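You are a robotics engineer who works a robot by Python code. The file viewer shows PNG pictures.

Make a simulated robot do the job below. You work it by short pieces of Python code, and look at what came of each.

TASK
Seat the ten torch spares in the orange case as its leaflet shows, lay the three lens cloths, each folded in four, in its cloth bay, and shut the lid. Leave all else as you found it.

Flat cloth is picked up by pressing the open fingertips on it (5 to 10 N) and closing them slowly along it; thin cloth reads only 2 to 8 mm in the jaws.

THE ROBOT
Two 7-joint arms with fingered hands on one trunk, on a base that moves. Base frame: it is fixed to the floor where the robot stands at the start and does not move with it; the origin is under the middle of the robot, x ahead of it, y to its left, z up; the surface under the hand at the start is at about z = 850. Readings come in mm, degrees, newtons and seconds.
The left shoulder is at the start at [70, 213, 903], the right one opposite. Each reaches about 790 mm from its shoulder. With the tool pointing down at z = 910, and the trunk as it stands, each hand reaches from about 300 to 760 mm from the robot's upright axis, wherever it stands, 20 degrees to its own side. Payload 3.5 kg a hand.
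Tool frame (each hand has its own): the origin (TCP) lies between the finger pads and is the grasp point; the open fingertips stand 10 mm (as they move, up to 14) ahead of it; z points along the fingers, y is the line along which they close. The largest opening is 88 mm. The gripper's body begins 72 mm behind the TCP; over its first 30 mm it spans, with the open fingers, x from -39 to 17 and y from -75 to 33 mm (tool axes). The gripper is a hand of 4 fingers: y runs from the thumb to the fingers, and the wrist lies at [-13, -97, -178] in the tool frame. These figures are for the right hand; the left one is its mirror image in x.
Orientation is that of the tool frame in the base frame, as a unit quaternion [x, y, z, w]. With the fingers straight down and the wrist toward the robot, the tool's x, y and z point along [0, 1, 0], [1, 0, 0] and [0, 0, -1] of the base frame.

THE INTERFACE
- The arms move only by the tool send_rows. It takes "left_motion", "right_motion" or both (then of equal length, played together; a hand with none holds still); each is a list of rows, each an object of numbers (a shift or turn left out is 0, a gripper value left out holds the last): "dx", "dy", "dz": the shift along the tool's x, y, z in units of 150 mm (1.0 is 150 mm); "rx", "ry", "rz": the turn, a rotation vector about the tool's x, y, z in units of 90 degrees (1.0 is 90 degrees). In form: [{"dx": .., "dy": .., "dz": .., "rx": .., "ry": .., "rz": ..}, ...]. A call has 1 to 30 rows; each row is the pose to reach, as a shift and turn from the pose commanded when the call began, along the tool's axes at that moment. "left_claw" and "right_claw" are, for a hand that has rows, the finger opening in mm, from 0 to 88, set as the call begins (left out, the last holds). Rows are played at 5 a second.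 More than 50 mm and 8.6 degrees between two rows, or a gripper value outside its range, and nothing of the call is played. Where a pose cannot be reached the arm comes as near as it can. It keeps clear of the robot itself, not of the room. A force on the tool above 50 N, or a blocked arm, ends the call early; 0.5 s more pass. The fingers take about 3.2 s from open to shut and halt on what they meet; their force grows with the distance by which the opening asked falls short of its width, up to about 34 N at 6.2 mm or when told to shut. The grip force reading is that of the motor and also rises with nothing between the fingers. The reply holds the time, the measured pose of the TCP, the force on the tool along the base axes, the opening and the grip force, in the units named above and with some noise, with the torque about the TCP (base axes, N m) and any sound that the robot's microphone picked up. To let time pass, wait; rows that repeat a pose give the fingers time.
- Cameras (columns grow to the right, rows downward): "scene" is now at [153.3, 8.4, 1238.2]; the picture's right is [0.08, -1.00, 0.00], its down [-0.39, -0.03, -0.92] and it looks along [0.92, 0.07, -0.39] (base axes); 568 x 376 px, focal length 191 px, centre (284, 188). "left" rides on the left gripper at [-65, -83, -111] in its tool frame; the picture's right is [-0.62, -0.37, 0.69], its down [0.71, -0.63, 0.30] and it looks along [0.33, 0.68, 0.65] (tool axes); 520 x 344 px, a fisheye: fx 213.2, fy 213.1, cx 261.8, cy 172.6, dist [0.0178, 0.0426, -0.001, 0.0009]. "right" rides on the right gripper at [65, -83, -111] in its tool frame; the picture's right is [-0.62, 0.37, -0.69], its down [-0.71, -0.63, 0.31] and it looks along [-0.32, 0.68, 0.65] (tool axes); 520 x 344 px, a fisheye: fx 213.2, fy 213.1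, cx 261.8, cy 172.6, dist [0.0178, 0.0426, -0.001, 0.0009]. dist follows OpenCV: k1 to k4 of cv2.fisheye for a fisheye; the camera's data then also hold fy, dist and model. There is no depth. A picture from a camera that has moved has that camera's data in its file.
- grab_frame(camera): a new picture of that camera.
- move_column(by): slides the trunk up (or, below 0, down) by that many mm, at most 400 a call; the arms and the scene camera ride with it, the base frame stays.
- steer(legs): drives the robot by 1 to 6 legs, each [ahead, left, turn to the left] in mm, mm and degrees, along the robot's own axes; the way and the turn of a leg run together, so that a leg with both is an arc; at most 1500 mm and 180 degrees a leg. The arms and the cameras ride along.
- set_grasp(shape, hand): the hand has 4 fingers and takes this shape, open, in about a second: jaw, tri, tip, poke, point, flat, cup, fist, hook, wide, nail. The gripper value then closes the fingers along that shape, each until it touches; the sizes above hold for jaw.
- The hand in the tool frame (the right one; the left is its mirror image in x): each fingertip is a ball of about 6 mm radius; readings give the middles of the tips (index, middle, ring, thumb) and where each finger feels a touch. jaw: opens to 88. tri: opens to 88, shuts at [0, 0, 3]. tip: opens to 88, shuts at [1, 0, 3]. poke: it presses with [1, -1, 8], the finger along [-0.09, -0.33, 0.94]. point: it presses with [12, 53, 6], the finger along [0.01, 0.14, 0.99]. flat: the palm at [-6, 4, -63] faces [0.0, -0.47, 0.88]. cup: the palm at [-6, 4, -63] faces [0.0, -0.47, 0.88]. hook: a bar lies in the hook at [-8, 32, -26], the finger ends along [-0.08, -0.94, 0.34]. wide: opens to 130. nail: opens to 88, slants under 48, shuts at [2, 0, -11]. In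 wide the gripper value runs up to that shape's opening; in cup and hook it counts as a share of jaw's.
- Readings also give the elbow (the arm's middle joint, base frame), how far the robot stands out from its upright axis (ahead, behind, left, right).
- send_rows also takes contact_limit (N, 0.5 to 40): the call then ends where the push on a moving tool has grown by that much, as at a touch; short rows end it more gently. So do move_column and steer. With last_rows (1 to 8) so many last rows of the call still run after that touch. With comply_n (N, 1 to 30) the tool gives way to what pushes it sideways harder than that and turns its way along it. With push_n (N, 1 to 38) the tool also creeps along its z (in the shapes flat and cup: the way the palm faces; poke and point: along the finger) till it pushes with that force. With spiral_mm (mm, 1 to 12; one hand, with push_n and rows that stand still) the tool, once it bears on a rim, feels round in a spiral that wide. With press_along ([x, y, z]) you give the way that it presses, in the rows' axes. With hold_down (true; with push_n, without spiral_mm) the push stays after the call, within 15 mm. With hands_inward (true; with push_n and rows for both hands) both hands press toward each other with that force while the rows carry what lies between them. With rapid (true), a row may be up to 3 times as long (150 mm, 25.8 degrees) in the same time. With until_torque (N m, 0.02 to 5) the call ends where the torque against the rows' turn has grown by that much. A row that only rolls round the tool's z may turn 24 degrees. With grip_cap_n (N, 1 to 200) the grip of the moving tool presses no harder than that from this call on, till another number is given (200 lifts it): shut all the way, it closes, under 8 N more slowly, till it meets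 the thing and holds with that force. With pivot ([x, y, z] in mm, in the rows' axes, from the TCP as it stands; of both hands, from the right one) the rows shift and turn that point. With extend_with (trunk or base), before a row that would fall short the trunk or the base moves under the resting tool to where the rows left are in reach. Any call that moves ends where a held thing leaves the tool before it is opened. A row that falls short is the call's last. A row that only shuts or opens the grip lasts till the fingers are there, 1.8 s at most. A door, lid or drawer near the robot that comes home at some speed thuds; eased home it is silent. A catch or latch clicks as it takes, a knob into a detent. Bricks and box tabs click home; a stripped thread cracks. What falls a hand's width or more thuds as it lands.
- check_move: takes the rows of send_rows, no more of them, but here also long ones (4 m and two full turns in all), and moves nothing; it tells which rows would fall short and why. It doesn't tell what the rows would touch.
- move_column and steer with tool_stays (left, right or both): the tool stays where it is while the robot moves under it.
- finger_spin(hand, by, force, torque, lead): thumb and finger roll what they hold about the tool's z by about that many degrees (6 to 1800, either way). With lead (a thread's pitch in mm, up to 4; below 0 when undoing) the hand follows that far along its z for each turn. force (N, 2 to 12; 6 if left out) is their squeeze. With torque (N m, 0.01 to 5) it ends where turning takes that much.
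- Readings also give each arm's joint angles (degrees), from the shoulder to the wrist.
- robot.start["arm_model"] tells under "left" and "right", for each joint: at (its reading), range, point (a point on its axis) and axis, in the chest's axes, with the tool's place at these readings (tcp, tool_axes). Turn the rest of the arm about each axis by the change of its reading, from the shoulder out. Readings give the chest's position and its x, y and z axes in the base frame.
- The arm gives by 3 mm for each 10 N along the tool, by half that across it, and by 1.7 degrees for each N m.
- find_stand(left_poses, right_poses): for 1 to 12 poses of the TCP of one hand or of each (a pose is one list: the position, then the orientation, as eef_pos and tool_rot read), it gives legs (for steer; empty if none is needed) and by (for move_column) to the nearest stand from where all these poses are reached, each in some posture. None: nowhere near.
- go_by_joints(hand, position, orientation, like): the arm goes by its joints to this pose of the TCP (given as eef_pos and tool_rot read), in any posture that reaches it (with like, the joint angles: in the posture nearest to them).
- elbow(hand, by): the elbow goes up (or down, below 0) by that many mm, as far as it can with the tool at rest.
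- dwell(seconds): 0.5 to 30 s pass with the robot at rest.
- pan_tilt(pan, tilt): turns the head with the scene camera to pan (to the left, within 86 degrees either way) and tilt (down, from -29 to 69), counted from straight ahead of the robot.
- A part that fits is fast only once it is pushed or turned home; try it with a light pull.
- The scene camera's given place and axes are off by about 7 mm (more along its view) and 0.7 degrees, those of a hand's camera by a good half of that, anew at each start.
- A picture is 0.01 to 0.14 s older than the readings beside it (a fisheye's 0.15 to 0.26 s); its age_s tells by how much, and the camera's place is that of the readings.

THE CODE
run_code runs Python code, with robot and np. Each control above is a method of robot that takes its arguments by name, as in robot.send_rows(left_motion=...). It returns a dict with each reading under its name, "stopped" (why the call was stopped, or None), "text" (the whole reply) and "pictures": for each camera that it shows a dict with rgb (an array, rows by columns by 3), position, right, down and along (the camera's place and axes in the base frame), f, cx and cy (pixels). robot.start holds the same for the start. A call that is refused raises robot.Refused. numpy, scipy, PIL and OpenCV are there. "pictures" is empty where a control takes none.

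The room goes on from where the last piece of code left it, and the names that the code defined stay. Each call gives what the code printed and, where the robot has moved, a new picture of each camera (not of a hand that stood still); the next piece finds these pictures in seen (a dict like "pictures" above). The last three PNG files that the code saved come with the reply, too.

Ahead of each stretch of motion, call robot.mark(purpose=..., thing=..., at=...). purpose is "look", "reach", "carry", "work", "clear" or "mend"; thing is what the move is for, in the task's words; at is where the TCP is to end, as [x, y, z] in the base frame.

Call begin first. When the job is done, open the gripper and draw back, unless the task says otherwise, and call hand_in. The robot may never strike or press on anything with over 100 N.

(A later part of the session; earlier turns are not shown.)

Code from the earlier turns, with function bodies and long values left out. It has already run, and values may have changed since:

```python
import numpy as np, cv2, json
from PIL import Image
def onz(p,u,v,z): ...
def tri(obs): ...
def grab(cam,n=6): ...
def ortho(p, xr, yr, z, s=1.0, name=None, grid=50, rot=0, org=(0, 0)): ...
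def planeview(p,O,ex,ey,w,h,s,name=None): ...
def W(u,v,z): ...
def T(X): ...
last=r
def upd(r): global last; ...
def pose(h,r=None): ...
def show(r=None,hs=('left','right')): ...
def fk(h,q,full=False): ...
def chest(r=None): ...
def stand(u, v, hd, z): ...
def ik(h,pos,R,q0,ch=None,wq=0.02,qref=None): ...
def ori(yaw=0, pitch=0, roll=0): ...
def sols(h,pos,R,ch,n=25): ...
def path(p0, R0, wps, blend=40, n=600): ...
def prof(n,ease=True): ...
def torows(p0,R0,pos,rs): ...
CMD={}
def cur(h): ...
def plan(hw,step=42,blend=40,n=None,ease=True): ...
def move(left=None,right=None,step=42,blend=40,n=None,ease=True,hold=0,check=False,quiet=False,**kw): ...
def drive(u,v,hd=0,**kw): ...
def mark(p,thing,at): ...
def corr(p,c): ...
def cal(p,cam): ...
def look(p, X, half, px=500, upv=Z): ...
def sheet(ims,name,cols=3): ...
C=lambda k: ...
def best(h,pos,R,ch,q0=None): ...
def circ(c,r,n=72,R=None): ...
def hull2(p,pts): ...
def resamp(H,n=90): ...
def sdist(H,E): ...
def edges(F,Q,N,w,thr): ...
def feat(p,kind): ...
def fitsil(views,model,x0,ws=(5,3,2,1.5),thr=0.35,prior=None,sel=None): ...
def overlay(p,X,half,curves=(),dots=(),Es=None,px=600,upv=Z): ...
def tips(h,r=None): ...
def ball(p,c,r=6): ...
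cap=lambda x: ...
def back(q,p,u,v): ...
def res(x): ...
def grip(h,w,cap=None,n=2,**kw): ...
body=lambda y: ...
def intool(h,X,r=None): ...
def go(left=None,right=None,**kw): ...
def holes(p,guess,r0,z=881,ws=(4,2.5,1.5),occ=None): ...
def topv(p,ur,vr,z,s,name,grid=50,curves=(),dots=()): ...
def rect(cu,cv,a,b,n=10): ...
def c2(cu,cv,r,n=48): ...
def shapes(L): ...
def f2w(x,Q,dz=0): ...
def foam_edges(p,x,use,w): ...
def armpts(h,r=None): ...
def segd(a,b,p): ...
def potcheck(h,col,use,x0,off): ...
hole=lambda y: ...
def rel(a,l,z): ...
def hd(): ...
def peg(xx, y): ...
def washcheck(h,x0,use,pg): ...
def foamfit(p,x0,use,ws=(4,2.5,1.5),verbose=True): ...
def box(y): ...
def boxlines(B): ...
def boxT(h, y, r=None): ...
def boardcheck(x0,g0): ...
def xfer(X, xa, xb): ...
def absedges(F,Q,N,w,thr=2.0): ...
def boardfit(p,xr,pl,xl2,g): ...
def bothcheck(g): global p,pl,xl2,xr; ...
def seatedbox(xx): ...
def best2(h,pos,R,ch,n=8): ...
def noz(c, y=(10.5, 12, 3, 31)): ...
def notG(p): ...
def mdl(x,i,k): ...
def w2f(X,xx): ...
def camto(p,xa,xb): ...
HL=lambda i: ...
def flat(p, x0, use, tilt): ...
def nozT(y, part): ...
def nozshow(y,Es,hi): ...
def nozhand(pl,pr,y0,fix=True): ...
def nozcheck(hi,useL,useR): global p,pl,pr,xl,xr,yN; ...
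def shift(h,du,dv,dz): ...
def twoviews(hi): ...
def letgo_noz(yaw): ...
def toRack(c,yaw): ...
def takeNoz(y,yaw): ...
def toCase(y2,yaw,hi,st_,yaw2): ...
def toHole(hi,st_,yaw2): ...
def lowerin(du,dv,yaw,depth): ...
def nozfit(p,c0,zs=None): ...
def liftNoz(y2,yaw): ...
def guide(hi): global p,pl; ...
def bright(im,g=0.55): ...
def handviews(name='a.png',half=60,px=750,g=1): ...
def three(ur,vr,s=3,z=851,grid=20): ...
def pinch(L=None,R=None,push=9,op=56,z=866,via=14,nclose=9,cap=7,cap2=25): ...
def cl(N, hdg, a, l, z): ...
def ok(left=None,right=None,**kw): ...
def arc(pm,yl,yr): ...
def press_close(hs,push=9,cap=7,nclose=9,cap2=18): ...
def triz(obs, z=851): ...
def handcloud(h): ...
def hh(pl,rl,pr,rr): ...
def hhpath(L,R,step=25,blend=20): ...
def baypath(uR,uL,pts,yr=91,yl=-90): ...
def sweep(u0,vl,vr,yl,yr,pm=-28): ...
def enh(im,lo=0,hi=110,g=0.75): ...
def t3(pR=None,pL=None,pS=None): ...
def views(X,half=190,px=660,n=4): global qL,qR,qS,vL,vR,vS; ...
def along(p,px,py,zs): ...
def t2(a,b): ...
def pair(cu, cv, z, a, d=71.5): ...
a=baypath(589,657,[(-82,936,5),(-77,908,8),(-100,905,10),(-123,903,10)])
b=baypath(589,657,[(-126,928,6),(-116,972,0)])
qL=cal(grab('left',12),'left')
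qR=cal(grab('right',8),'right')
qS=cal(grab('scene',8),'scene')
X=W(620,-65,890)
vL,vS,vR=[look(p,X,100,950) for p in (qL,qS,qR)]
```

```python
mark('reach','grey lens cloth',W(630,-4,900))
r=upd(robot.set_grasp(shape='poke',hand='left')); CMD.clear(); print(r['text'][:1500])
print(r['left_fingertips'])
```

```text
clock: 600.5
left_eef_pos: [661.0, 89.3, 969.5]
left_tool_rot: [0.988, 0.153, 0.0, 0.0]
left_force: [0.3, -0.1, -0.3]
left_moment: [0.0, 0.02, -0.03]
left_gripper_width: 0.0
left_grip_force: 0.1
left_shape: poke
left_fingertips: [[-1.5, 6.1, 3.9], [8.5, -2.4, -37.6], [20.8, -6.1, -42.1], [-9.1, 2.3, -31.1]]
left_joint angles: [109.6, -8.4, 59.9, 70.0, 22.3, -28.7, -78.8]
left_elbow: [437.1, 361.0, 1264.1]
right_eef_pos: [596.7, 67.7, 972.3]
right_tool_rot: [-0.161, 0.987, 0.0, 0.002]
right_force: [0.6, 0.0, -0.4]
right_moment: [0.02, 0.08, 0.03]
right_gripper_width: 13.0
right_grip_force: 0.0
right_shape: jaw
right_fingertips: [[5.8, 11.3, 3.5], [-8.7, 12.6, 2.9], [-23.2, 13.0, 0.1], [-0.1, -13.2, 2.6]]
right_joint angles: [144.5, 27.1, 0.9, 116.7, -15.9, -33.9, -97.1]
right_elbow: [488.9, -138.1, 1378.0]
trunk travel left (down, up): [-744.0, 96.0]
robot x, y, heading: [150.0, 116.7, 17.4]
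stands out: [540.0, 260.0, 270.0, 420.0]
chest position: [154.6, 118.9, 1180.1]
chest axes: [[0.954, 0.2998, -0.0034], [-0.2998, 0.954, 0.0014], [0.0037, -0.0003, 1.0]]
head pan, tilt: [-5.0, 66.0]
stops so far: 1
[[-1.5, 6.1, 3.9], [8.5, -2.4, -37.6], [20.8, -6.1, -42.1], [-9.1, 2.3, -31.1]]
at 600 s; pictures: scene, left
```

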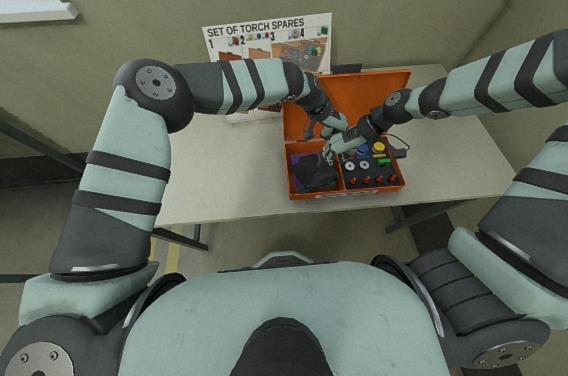

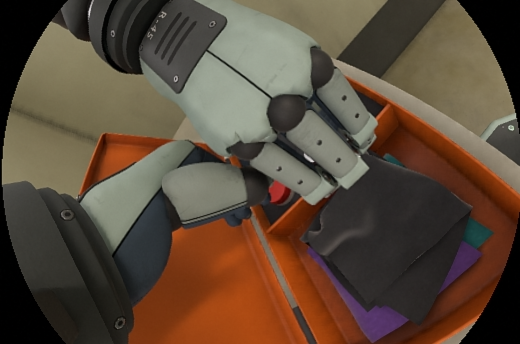

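```python
o=ori(-90,0)
L=[(W(655,-30,960),o),(W(633,2,925),o),(W(631.5,3,885),o)]
print(np.round([hh(p,o,*pose('right'))[0] for p in [W(657,-80,965),W(655,-30,960),W(645,-15,945),W(633,2,925)]]))
r=go(L,step=26,blend=22)
r0=last
qR=cal(grab('right',8),'right'); qS=cal(grab('scene',8),'scene'); qL=cal(grab('left',8),'left')
X=W(632,-8,878)
vL,vS,vR=[look(p,X,60,640) for p in (qL,qS,qR)]
sheet([enh(vL['rgb'],15,110),enh(vS['rgb'],5,110),enh(vR['rgb'],25,170)],'a.png',3)
```

```text
[10. 10.  2. 12.]
t 602.9 stopped: None base [150.0, 116.7, 17.4] chest z 1181.0
left uvz [631.5   3.3 884.8] q [0.988, 0.154, -0.001, 0.001] F [-0.1, -0.1, -0.2] M [-0.01, -0.01, 0.0] w 0.0 g 0.1 J [105.2, 10.9, 51.5, 93.4, 15.4, -15.1, -88.6] elb [ 538.9  313.  1241.1]
  > left joints allow a turn about the tool's z of: [90.0, -110.0]
  > stops so far: 1
at 603 s; pictures: scene, left, a.png
```

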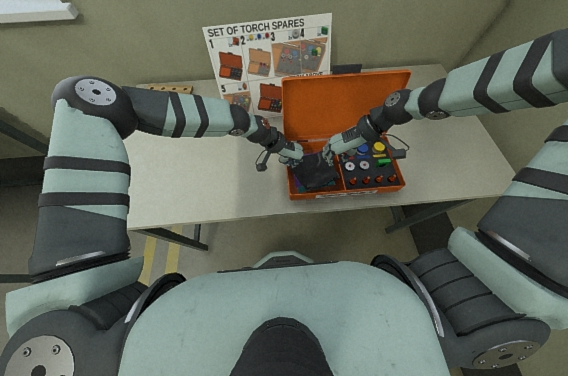

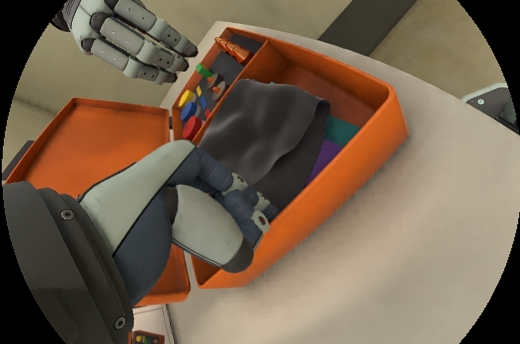

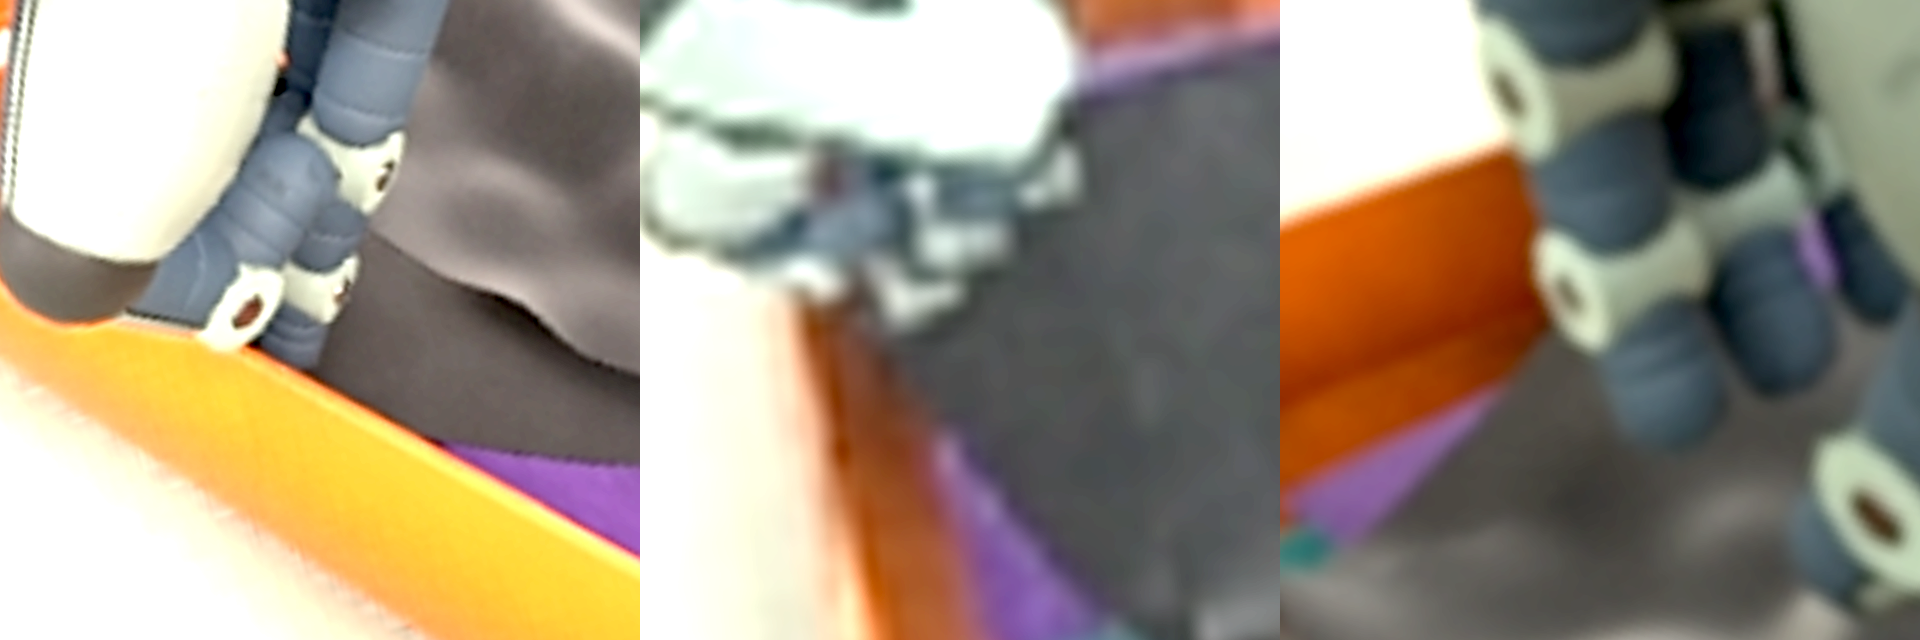

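```python
TIP=np.array([-1.5,6.1,3.9])
def tp(u,v,z,p): 
    o=ori(-90,-p); return (W(u,v,z)-o.apply(TIP),o)
print(T(pose('left')[0]+pose('left')[1].apply(TIP)))
mark('work','grey lens cloth',tp(630,-8,870,12)[0])
r=go([tp(630,-8,878,12),tp(630,-8,869,12)],n=8,ease=False,blend=2,contact_limit=1.5)
print(T(pose('left')[0]+pose('left')[1].apply(TIP)), r['text'][-300:])
```

```text
[630.   -2.8 880.9]
t 605.1 stopped: None base [150.0, 116.7, 17.4] chest z 1181.0
left uvz [631.3  -2.6 874.9] q [0.982, 0.155, -0.015, -0.105] F [-0.1, -0.5, 0.2] M [0.06, -0.01, 0.0] w 0.0 g 0.0 J [108.1, -0.2, 50.0, 87.3, 24.3, -18.2, -83.0] elb [ 536.3  256.1 1255.1]
  > left joints allow a turn about the tool's z of: [60.0, -90.0]
  > stops so far: 1
[629.8  -7.7 869.8] .0]
trunk travel left (down, up): [-744.0, 96.0]
robot x, y, heading: [150.0, 116.7, 17.4]
stands out: [510.0, 260.0, 280.0, 420.0]
chest position: [154.5, 119.3, 1181.0]
chest axes: [[0.954, 0.2998, -0.0035], [-0.2998, 0.954, 0.0011], [0.0036, 0.0, 1.0]]
head pan, tilt: [-5.0, 66.0]
stops so far: 1
at 605 s; pictures: scene, left
```

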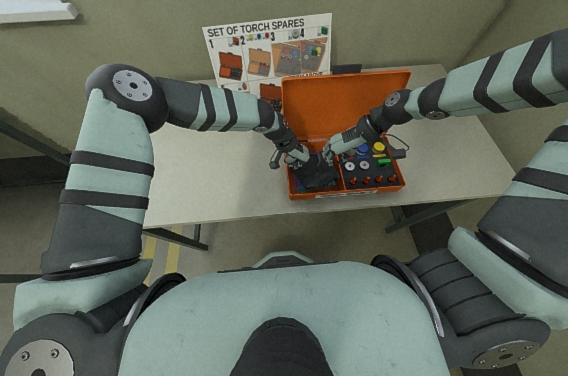

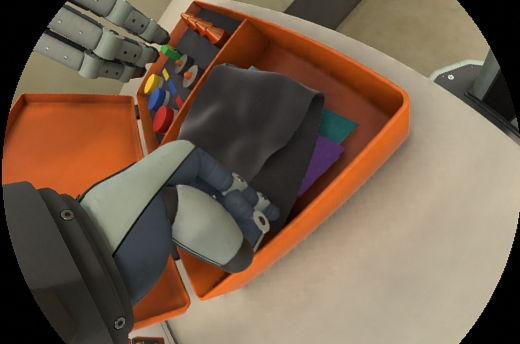

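```python
mark('work','grey lens cloth',tp(648,-27,871,0)[0])
r=go([tp(648,-27,870.5,0)],n=8,ease=False,contact_limit=5)
qL=cal(grab('left',8),'left')
Image.fromarray(enh(look(qL,W(620,-35,878),75,900)['rgb'],15,110)).save('a.png')
```

```text
t 607.1 stopped: None base [150.0, 116.7, 17.4] chest z 1180.8
left uvz [649.5 -20.5 873.8] q [0.988, 0.155, 0.002, -0.002] F [0.1, 0.0, -0.4] M [-0.03, 0.02, -0.02] w 0.0 g 0.0 J [102.1, 5.6, 52.3, 84.7, 16.2, -17.5, -88.8] elb [ 543.6  285.2 1224.9]
  > left joints allow a turn about the tool's z of: [70.0, -110.0]
  > stops so far: 1
at 607 s; pictures: scene, left, a.png
```

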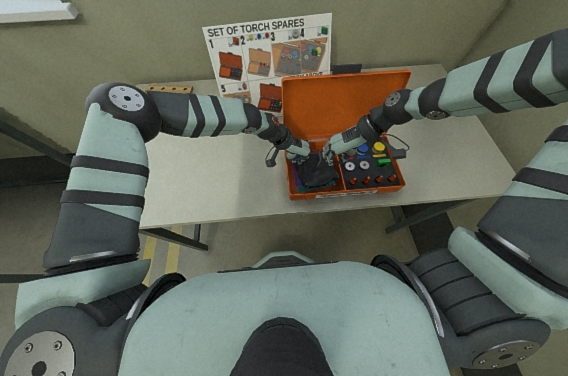

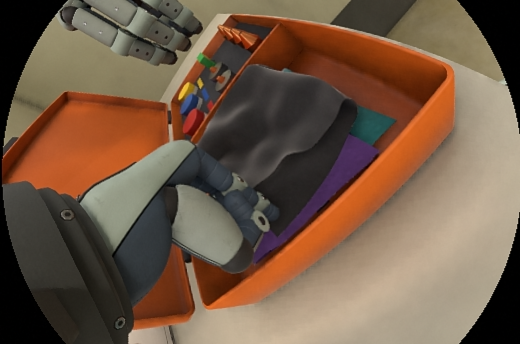

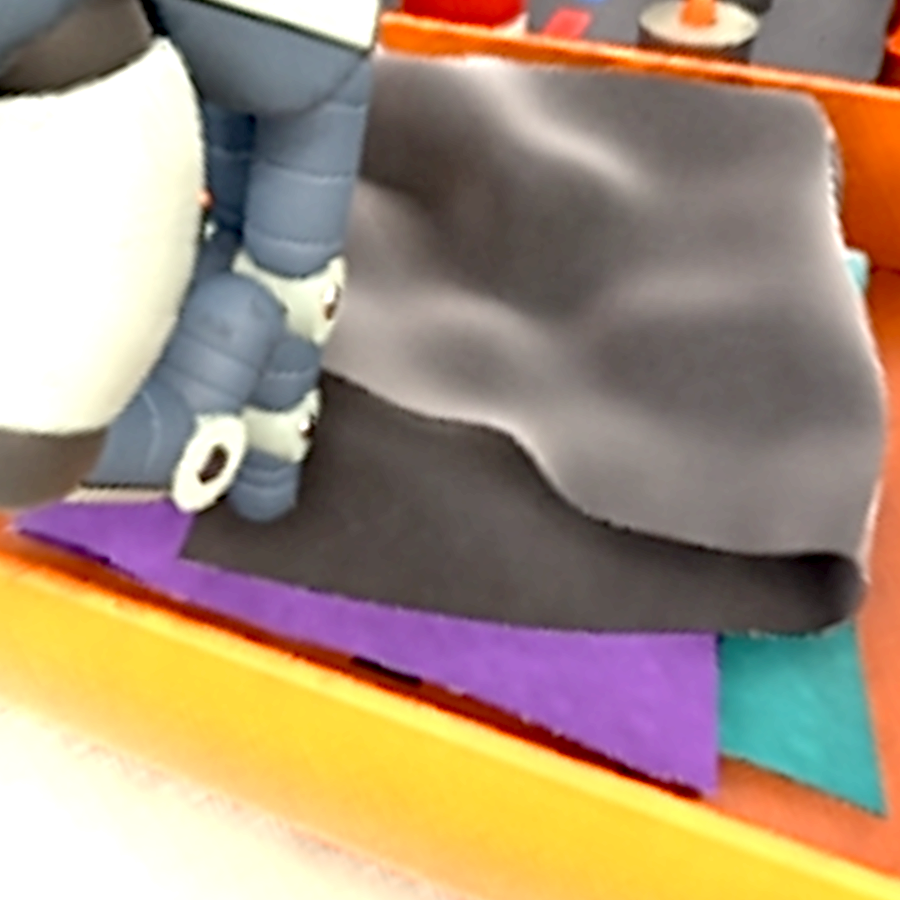

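```python
v_=look(qL,W(620,-35,878),75,900)
for z in (866,870,874): print(z,T(onz(v_,180,555,z)),T(onz(v_,716,795,z-6)),T(onz(v_,17,527,z+8)))
```

```text
866 [657.3  -6.9 866. ] [566.5  -1.5 860. ] [679.6   2.4 874. ]
870 [654.7  -4.6 870. ] [5.67e+02 6.00e-01 8.64e+02] [676.1   4.5 878. ]
874 [652.2  -2.2 874. ] [567.5   2.6 868. ] [672.6   6.7 882. ]
at 607 s; pictures: none, as the robot has not moved
```

```python
o=ori(-90,0)
mark('clear','grey lens cloth',W(640,40,985))
r=go([(W(649.5,-21,915),o),(W(647,0,960),o),(W(640,40,985),o)],step=24,blend=20)
qR=cal(grab('right',8),'right'); qS=cal(grab('scene',10),'scene'); qL=cal(grab('left',12),'left')
Image.fromarray(enh(look(qL,W(620,-65,880),105,1000)['rgb'],15,120)).save('a.png')
Image.fromarray(enh(topv(qS,(510,730),(-170,40),880,5,None,grid=20),5,110)).save('b.png')
```

```text
t 609.6 stopped: None base [150.0, 116.7, 17.4] chest z 1181.1
left uvz [640.7  40.  985. ] q [0.989, 0.15, -0.003, 0.0] F [0.0, -0.3, -0.5] M [-0.01, -0.01, 0.0] w 0.0 g 0.1 J [118.0, 19.3, 55.3, 98.6, 21.2, -25.7, -86.0] elb [ 510.8  354.6 1301.2]
  > left joints allow a turn about the tool's z of: [100.0, -130.0]
  > stops so far: 1
at 610 s; pictures: scene, left, a.png, b.png
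```

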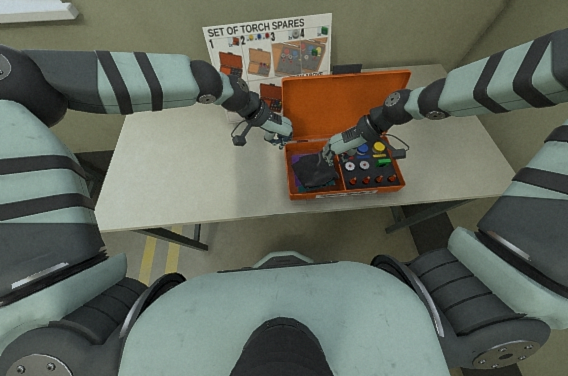

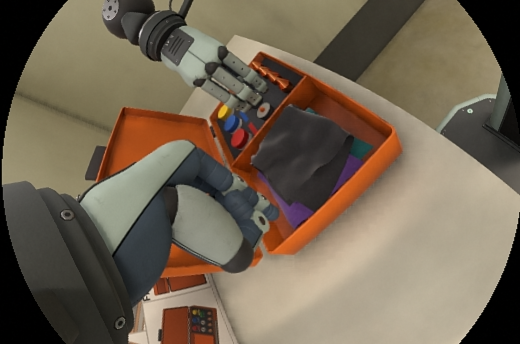

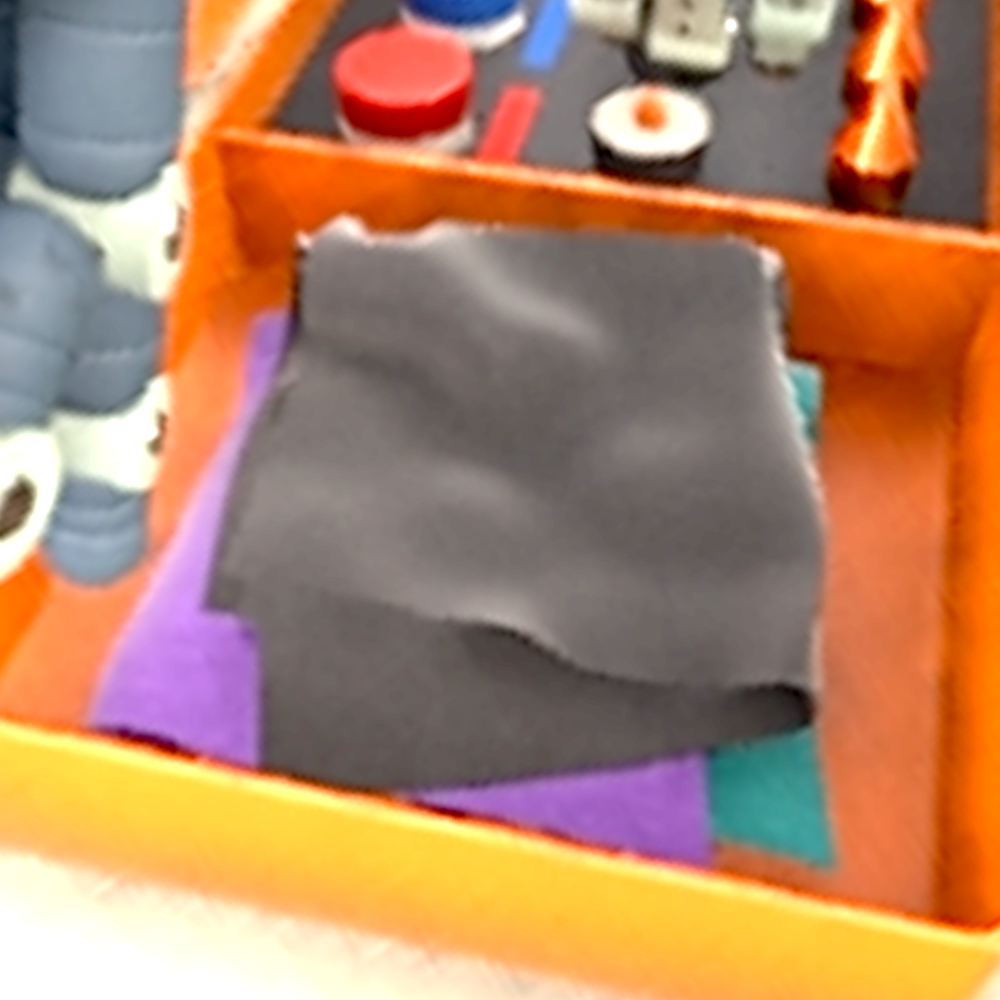

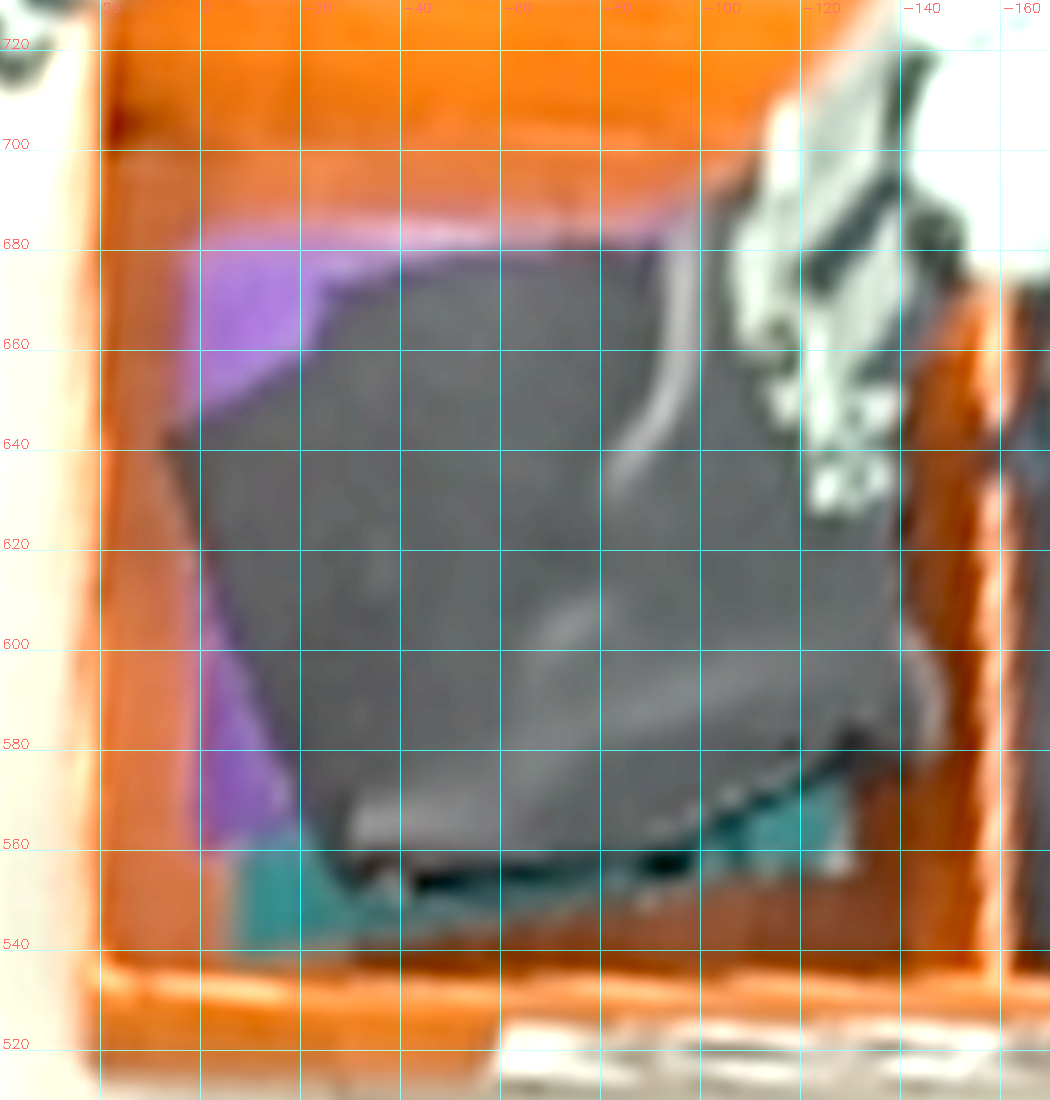

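```python
print([T(onz(look(qL,W(620,-65,880),105,1000),x,y,z)).tolist() for x,y,z in [(262,768,878),(203,608,878),(225,578,882)]])
def tp(u,v,z,p,yaw=-90): 
    o=ori(yaw,-p); return (W(u,v,z)-o.apply(TIP),o)
mark('work','grey lens cloth',tp(637,-1,870,16,-68)[0])
r=go([tp(637,0,915,14,-70),tp(637,-1,880,16,-68)],step=26,blend=15)
r=go([tp(637,-1,869.5,16,-68)],n=3,ease=False,contact_limit=3)
qL=cal(grab('left',8),'left')
Image.fromarray(enh(look(qL,W(625,-25,878),75,900)['rgb'],15,110)).save('a.png')
```

```text
[[647.3, 6.4, 878.0], [671.0, -25.2, 878.0], [667.8, -30.5, 882.0]]
t 611.8 stopped: None base [150.0, 116.7, 17.4] chest z 1181.1
left uvz [636.9   1.9 885.7] q [0.932, 0.336, -0.046, -0.129] F [0.0, -0.5, 0.2] M [0.07, 0.0, 0.0] w 0.0 g 0.1 J [110.0, -0.9, 52.6, 89.6, 32.3, -10.7, -61.8] elb [ 532.8  252.1 1265.2]
  > left joints allow a turn about the tool's z of: [80.0, -60.0]
  > stops so far: 1
t 612.9 stopped: None base [150.0, 116.7, 17.4] chest z 1181.1
left uvz [636.4   5.1 874.7] q [0.93, 0.34, -0.046, -0.129] F [-0.1, -0.6, 0.4] M [0.08, -0.01, 0.01] w 0.0 g 0.0 J [108.8, -0.9, 51.7, 89.4, 31.7, -9.5, -61.8] elb [ 534.9  251.3 1258.8]
  > left joints allow a turn about the tool's z of: [80.0, -70.0]
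  > stops so far: 1
at 613 s; pictures: scene, left, a.png
```

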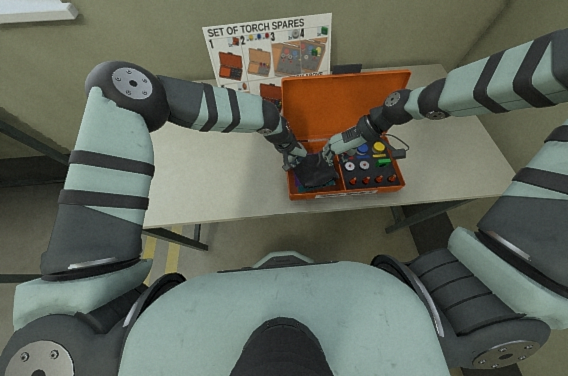

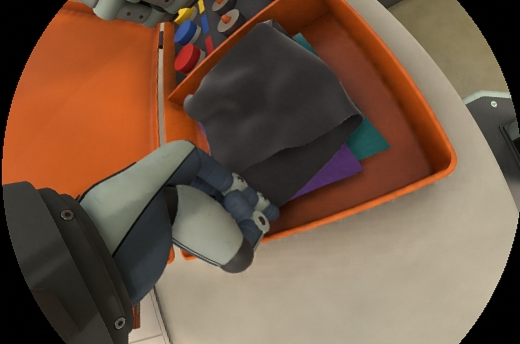

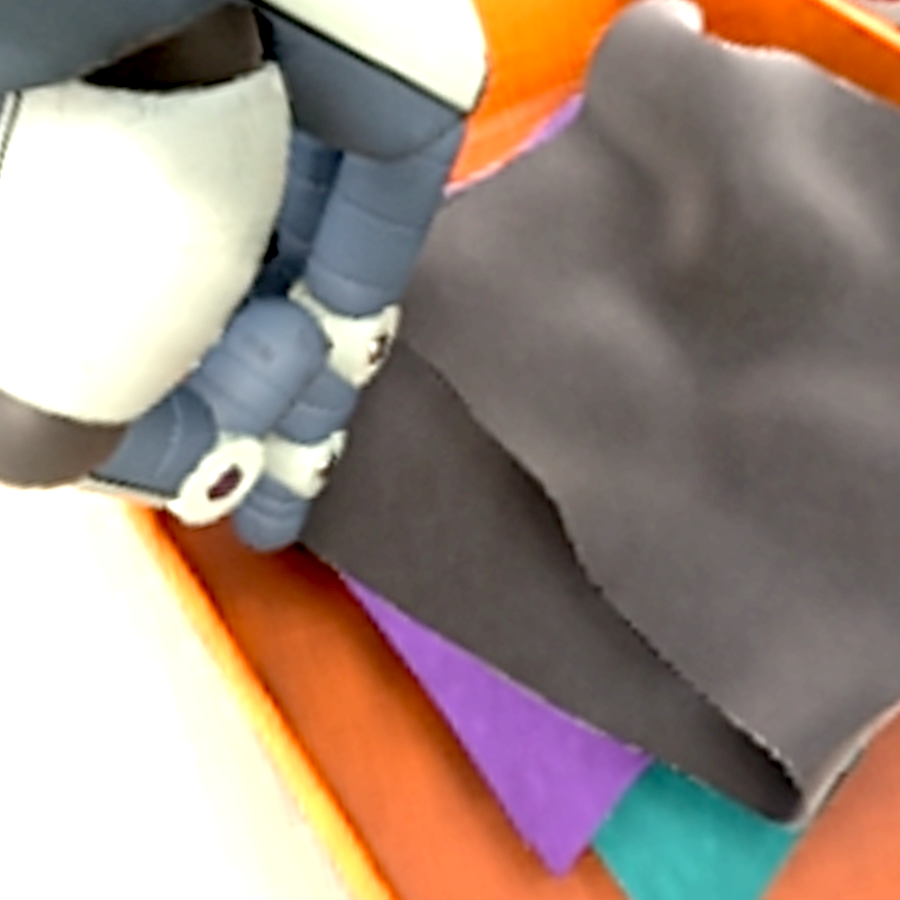

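```python
v_=look(qL,W(625,-25,878),75,900)
c=pose('left')[0]+pose('left')[1].apply(TIP); print(T(c), T(onz(v_,271,518,c[2])))
for z in (862,866,870): print(z,[T(onz(v_,x,y,z)).tolist() for x,y in [(300,542),(342,575),(560,878)]])
print(T(qL['position']))
```

```text
[636.8   0.  869.3] [636.4   4.3 869.3]
862 [[633.5, 1.4, 862.0], [623.7, -1.1, 862.0], [565.0, -0.6, 862.0]]
866 [[631.3, 2.1, 866.0], [621.8, -0.4, 866.0], [564.7, 0.1, 866.0]]
870 [[629.1, 2.8, 870.0], [619.9, 0.4, 870.0], [564.4, 0.9, 870.0]]
[ 555.3   25.8 1004.3]
at 613 s; pictures: none, as the robot has not moved
```

```python
mark('work','grey lens cloth',tp(647,-37,871,-4,-75)[0])
r=go([tp(637,-1,879,16,-68),tp(637,-7,879,15,-68),tp(637,-7,869.5,14,-68)],n=4,ease=False,blend=3,quiet=True)
r=go([tp(647,-37,870.5,-6,-75)],n=9,ease=False,contact_limit=5)
qL=cal(grab('left',8),'left')
Image.fromarray(enh(look(qL,W(625,-50,878),85,900)['rgb'],15,110)).save('a.png')
```

```text
t 616.4 stopped: None base [150.0, 116.7, 17.4] chest z 1181.1
left uvz [646.7 -30.1 874.8] q [0.958, 0.281, 0.017, 0.052] F [-0.1, 0.2, -0.5] M [-0.06, -0.01, 0.0] w 0.0 g 0.1 J [101.1, 9.5, 52.3, 93.7, 11.0, -0.3, -78.0] elb [ 543.4  305.4 1221.2]
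  > left joints allow a turn about the tool's z of: [100.0, -100.0]
  > stops so far: 1
at 616 s; pictures: scene, left, a.png
```

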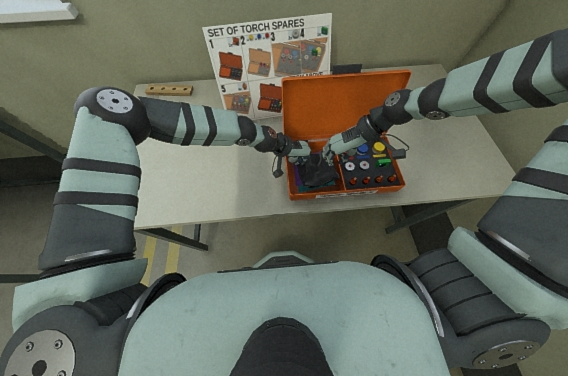

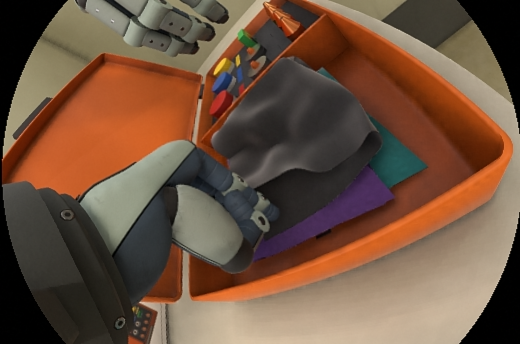

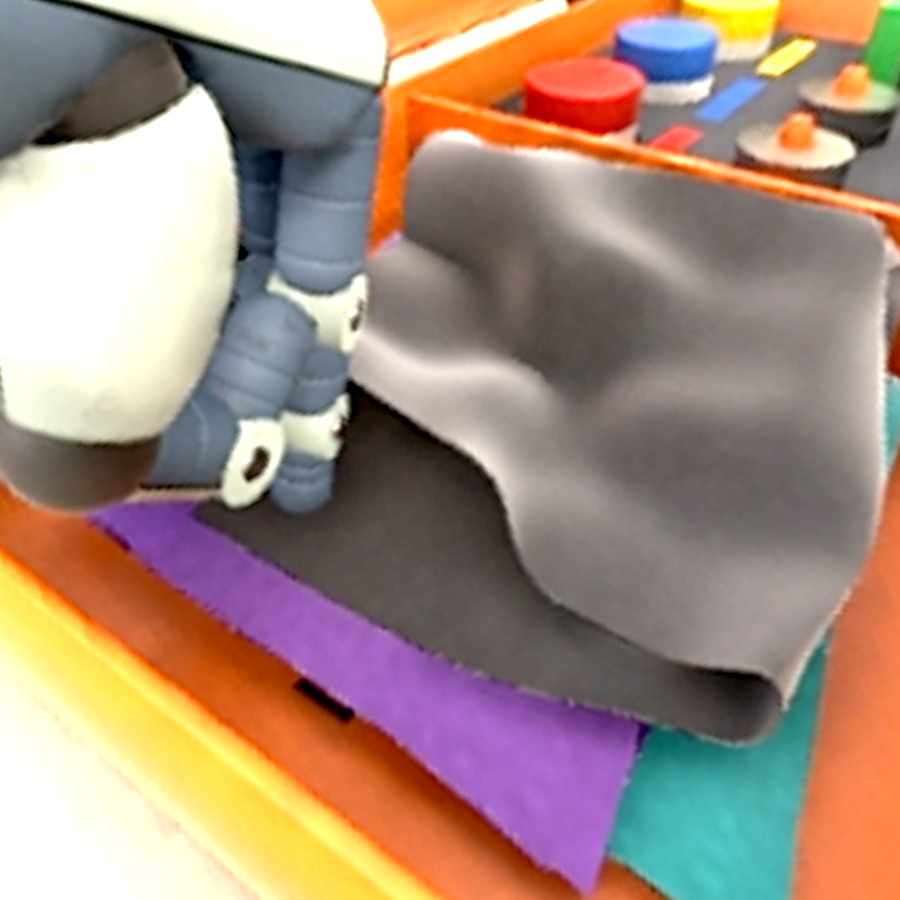

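```python
print([T(onz(look(qL,W(625,-50,878),85,900),193,510,z)).tolist() for z in (866,872)])
o=ori(-80,0)
mark('clear','grey lens cloth',W(635,25,990))
r=go([(W(647,-29,915),ori(-76,3)),(W(644,-10,962),o),(W(635,25,990),o)],step=24,blend=20)
qS=cal(grab('scene',10),'scene'); qL=cal(grab('left',12),'left')
vL=look(qL,W(620,-65,880),105,1000)
Image.fromarray(enh(vL['rgb'],15,120)).save('a.png')
Image.fromarray(enh(topv(qS,(510,730),(-170,40),880,5,None,grid=20),5,110)).save('b.png')
```

```text
[[663.5, -17.7, 866.0], [657.7, -14.3, 872.0]]
t 618.3 stopped: None base [149.9, 116.7, 17.4] chest z 1181.3
left uvz [634.5  24.6 989.9] q [0.971, 0.239, -0.002, -0.002] F [0.0, -0.3, -0.5] M [0.0, -0.02, -0.01] w 0.0 g 0.0 J [120.3, 17.7, 55.8, 103.2, 21.7, -16.3, -73.8] elb [ 507.4  346.1 1313.1]
  > left joints allow a turn about the tool's z of: [110.0, -110.0]
  > stops so far: 1
at 618 s; pictures: scene, left, a.png, b.png
```

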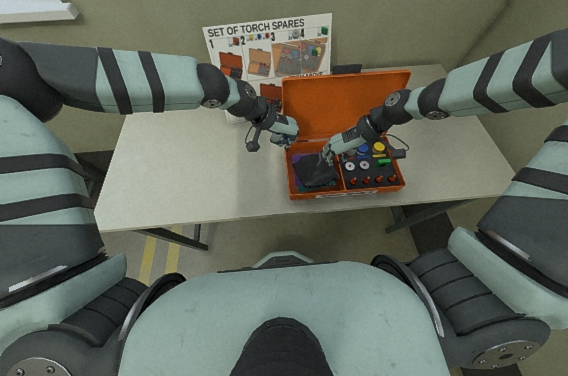

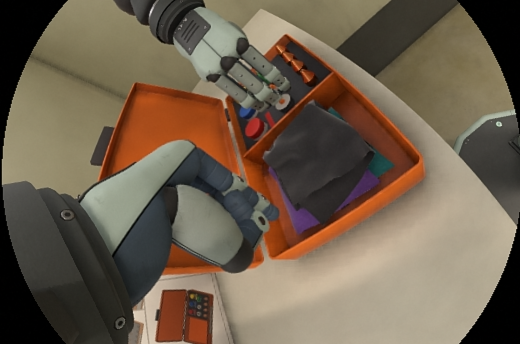

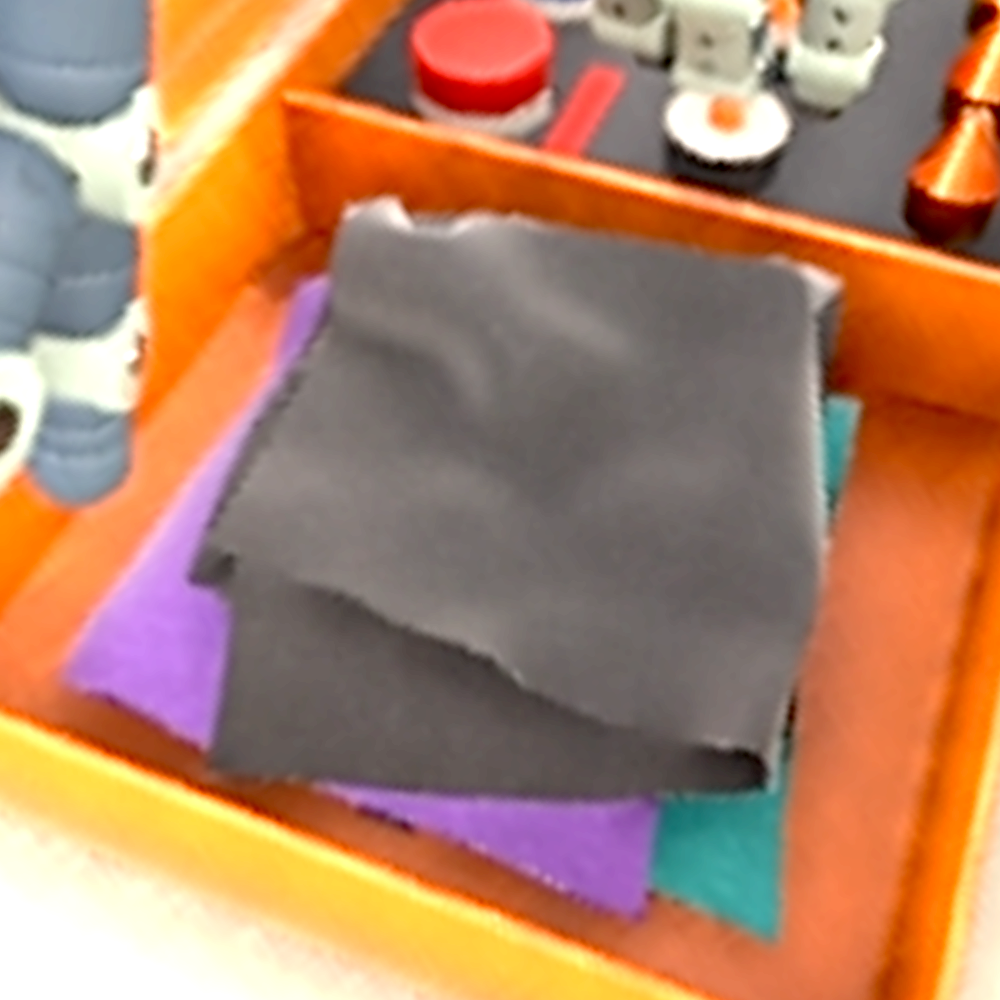

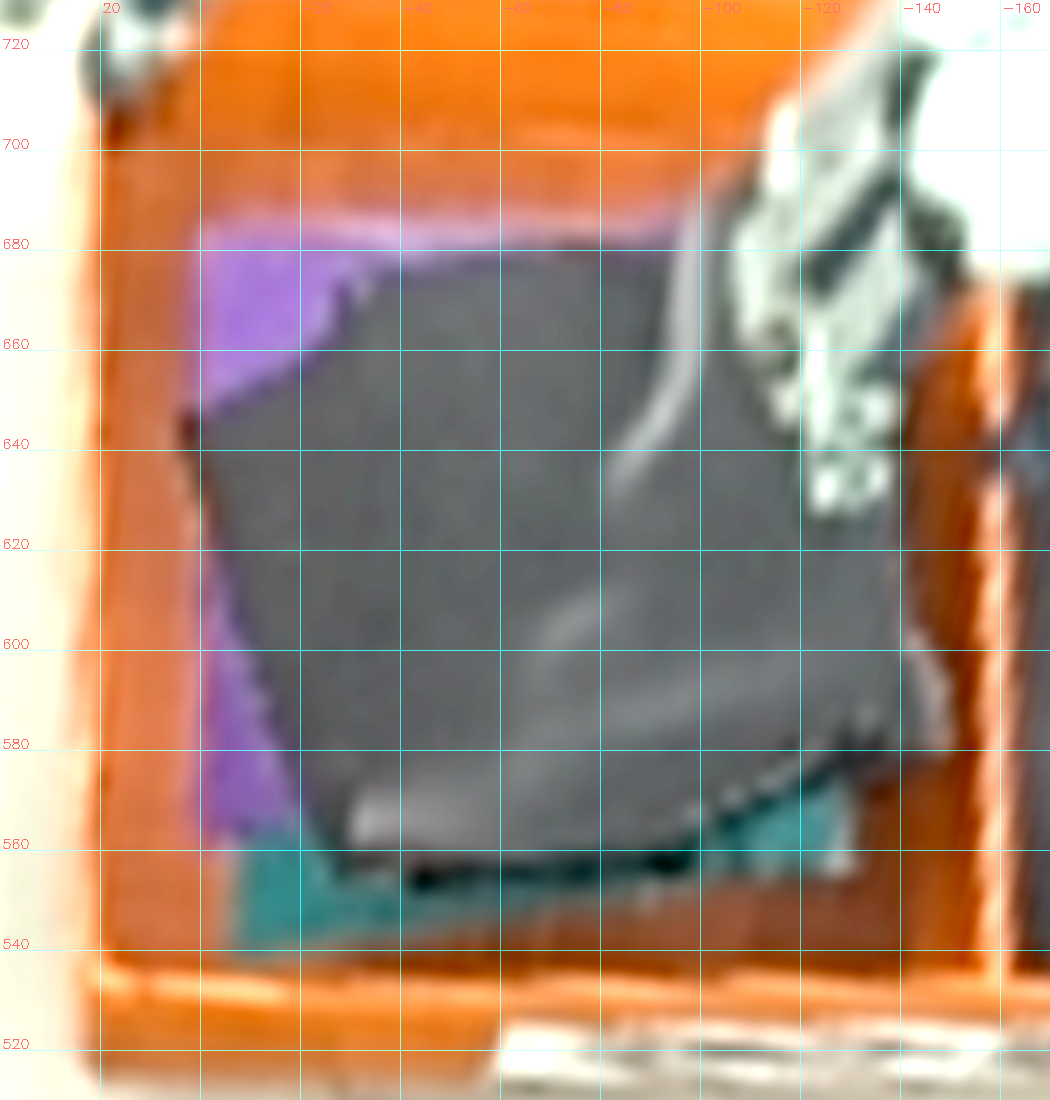

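```python
print([T(onz(vL,x,y,z)).tolist() for x,y,z in [(208,765,878),(188,580,878),(205,548,882)]])
qL=cal(grab('left',12),'left'); qS=cal(grab('scene',12),'scene'); qR=cal(grab('right',8),'right')
X=W(805,-165,1085)
vL,vS=[look(p,X,130,900) for p in (qL,qS)]
sheet([enh(vL['rgb'],5,170),enh(vS['rgb'],0,150)],'a.png',2)
Image.fromarray(enh(look(qL,W(760,-165,1000),260,1100)['rgb'],5,190)).save('b.png')
print(T(qL['position']),T(qS['position']))
```

```text
[[647.0, 10.9, 878.0], [671.4, -23.6, 878.0], [670.1, -29.6, 882.0]]
[ 554.9   95.  1101.8] [ 299.9   59.1 1447.4]
at 618 s; pictures: a.png, b.png
```

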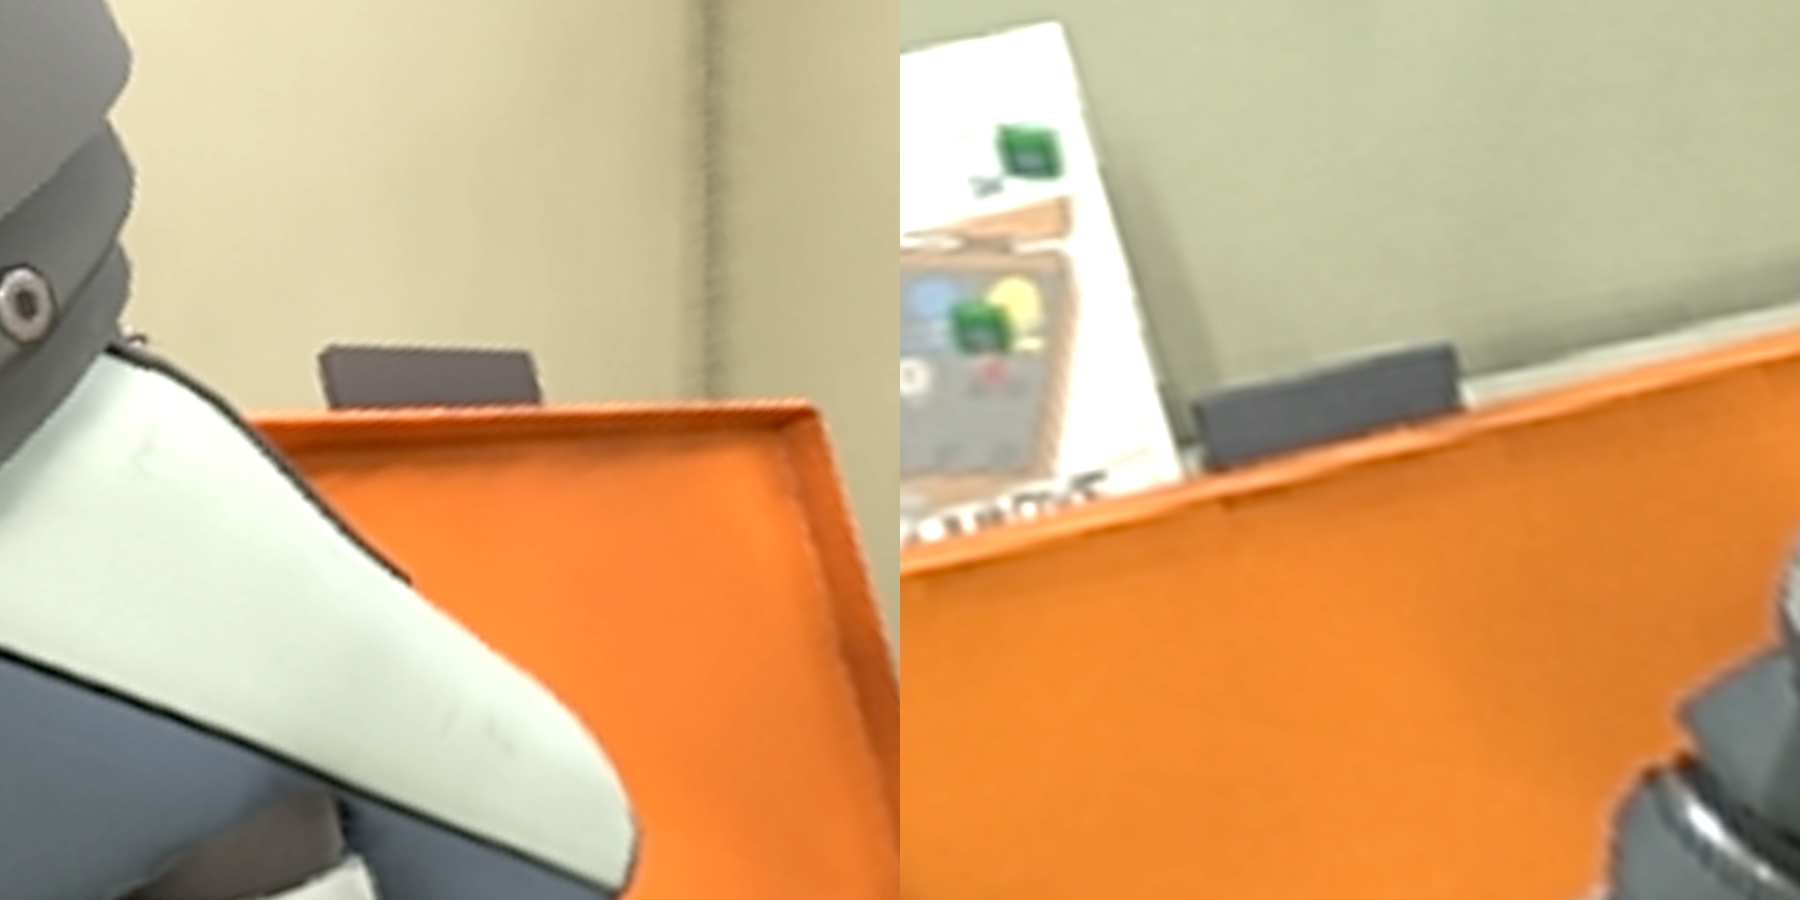

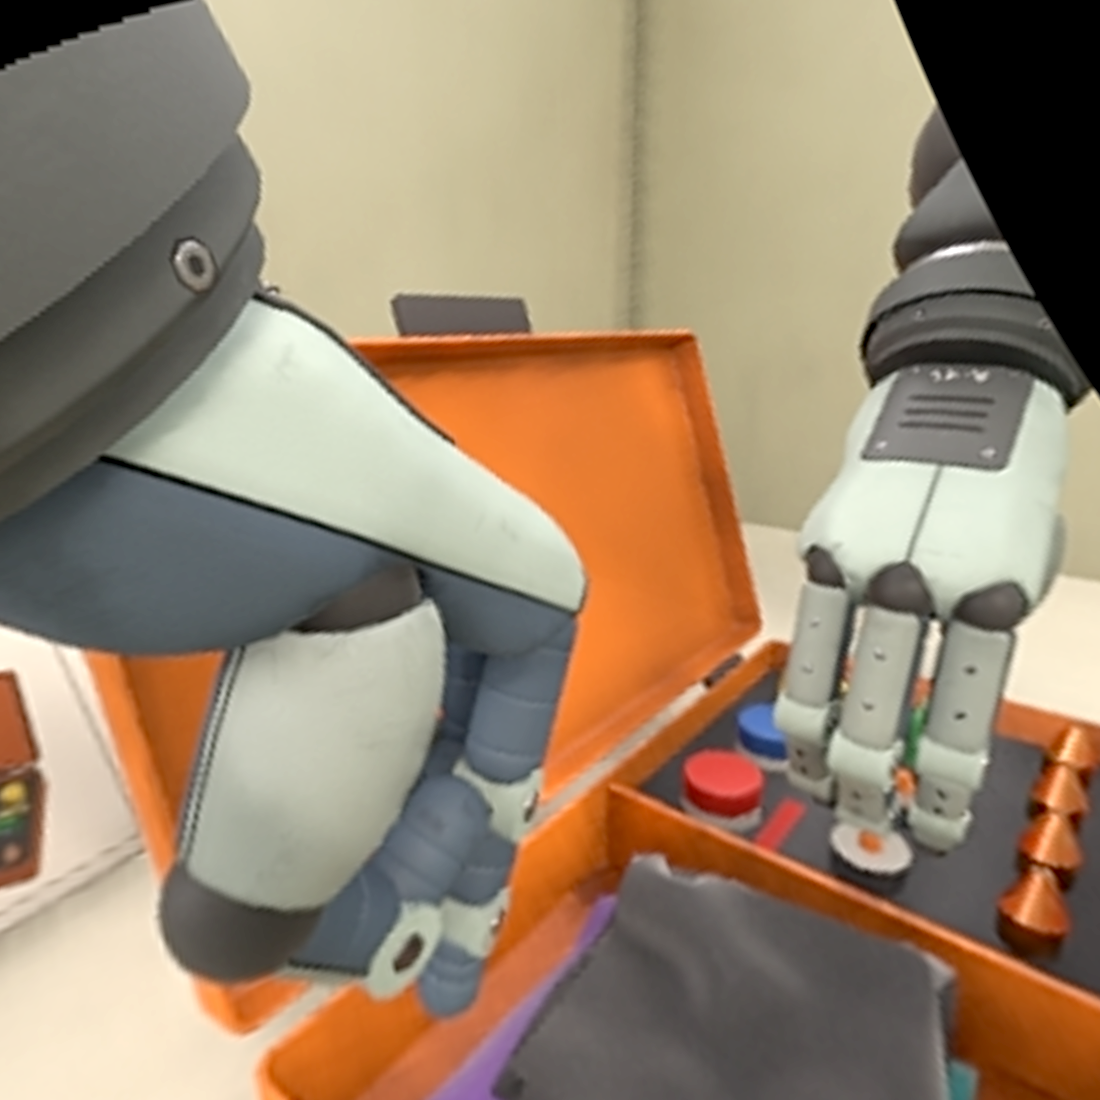

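```python
for k,(a,b) in {'TL':((335,347),(295,405)),'TR':((530,351),(553,346)),'BL':((342,405),(308,468)),'BR':((543,403),(565,410))}.items(): print(k,t3(None,a,b))
vL2=look(qL,W(760,-165,1000),260,1100); vS2=look(qS,W(760,-165,1000),260,1100)
Image.fromarray(enh(vS2['rgb'],0,170)).save('a.png')
Image.fromarray(enh(look(qL,W(722,-280,903),70,900)['rgb'],5,200)).save('b.png')
```

```text
TL (array([ 801.8, -117.9, 1113.7]), [0.7, 0.7])
TR (array([ 801.2, -195.8, 1114.3]), [0.3, 0.3])
BL (array([ 796.1, -117.2, 1097.9]), [1.1, 1.1])
BR (array([ 794.3, -195.4, 1097.9]), [1.1, 1.1])
at 618 s; pictures: a.png, b.png
```

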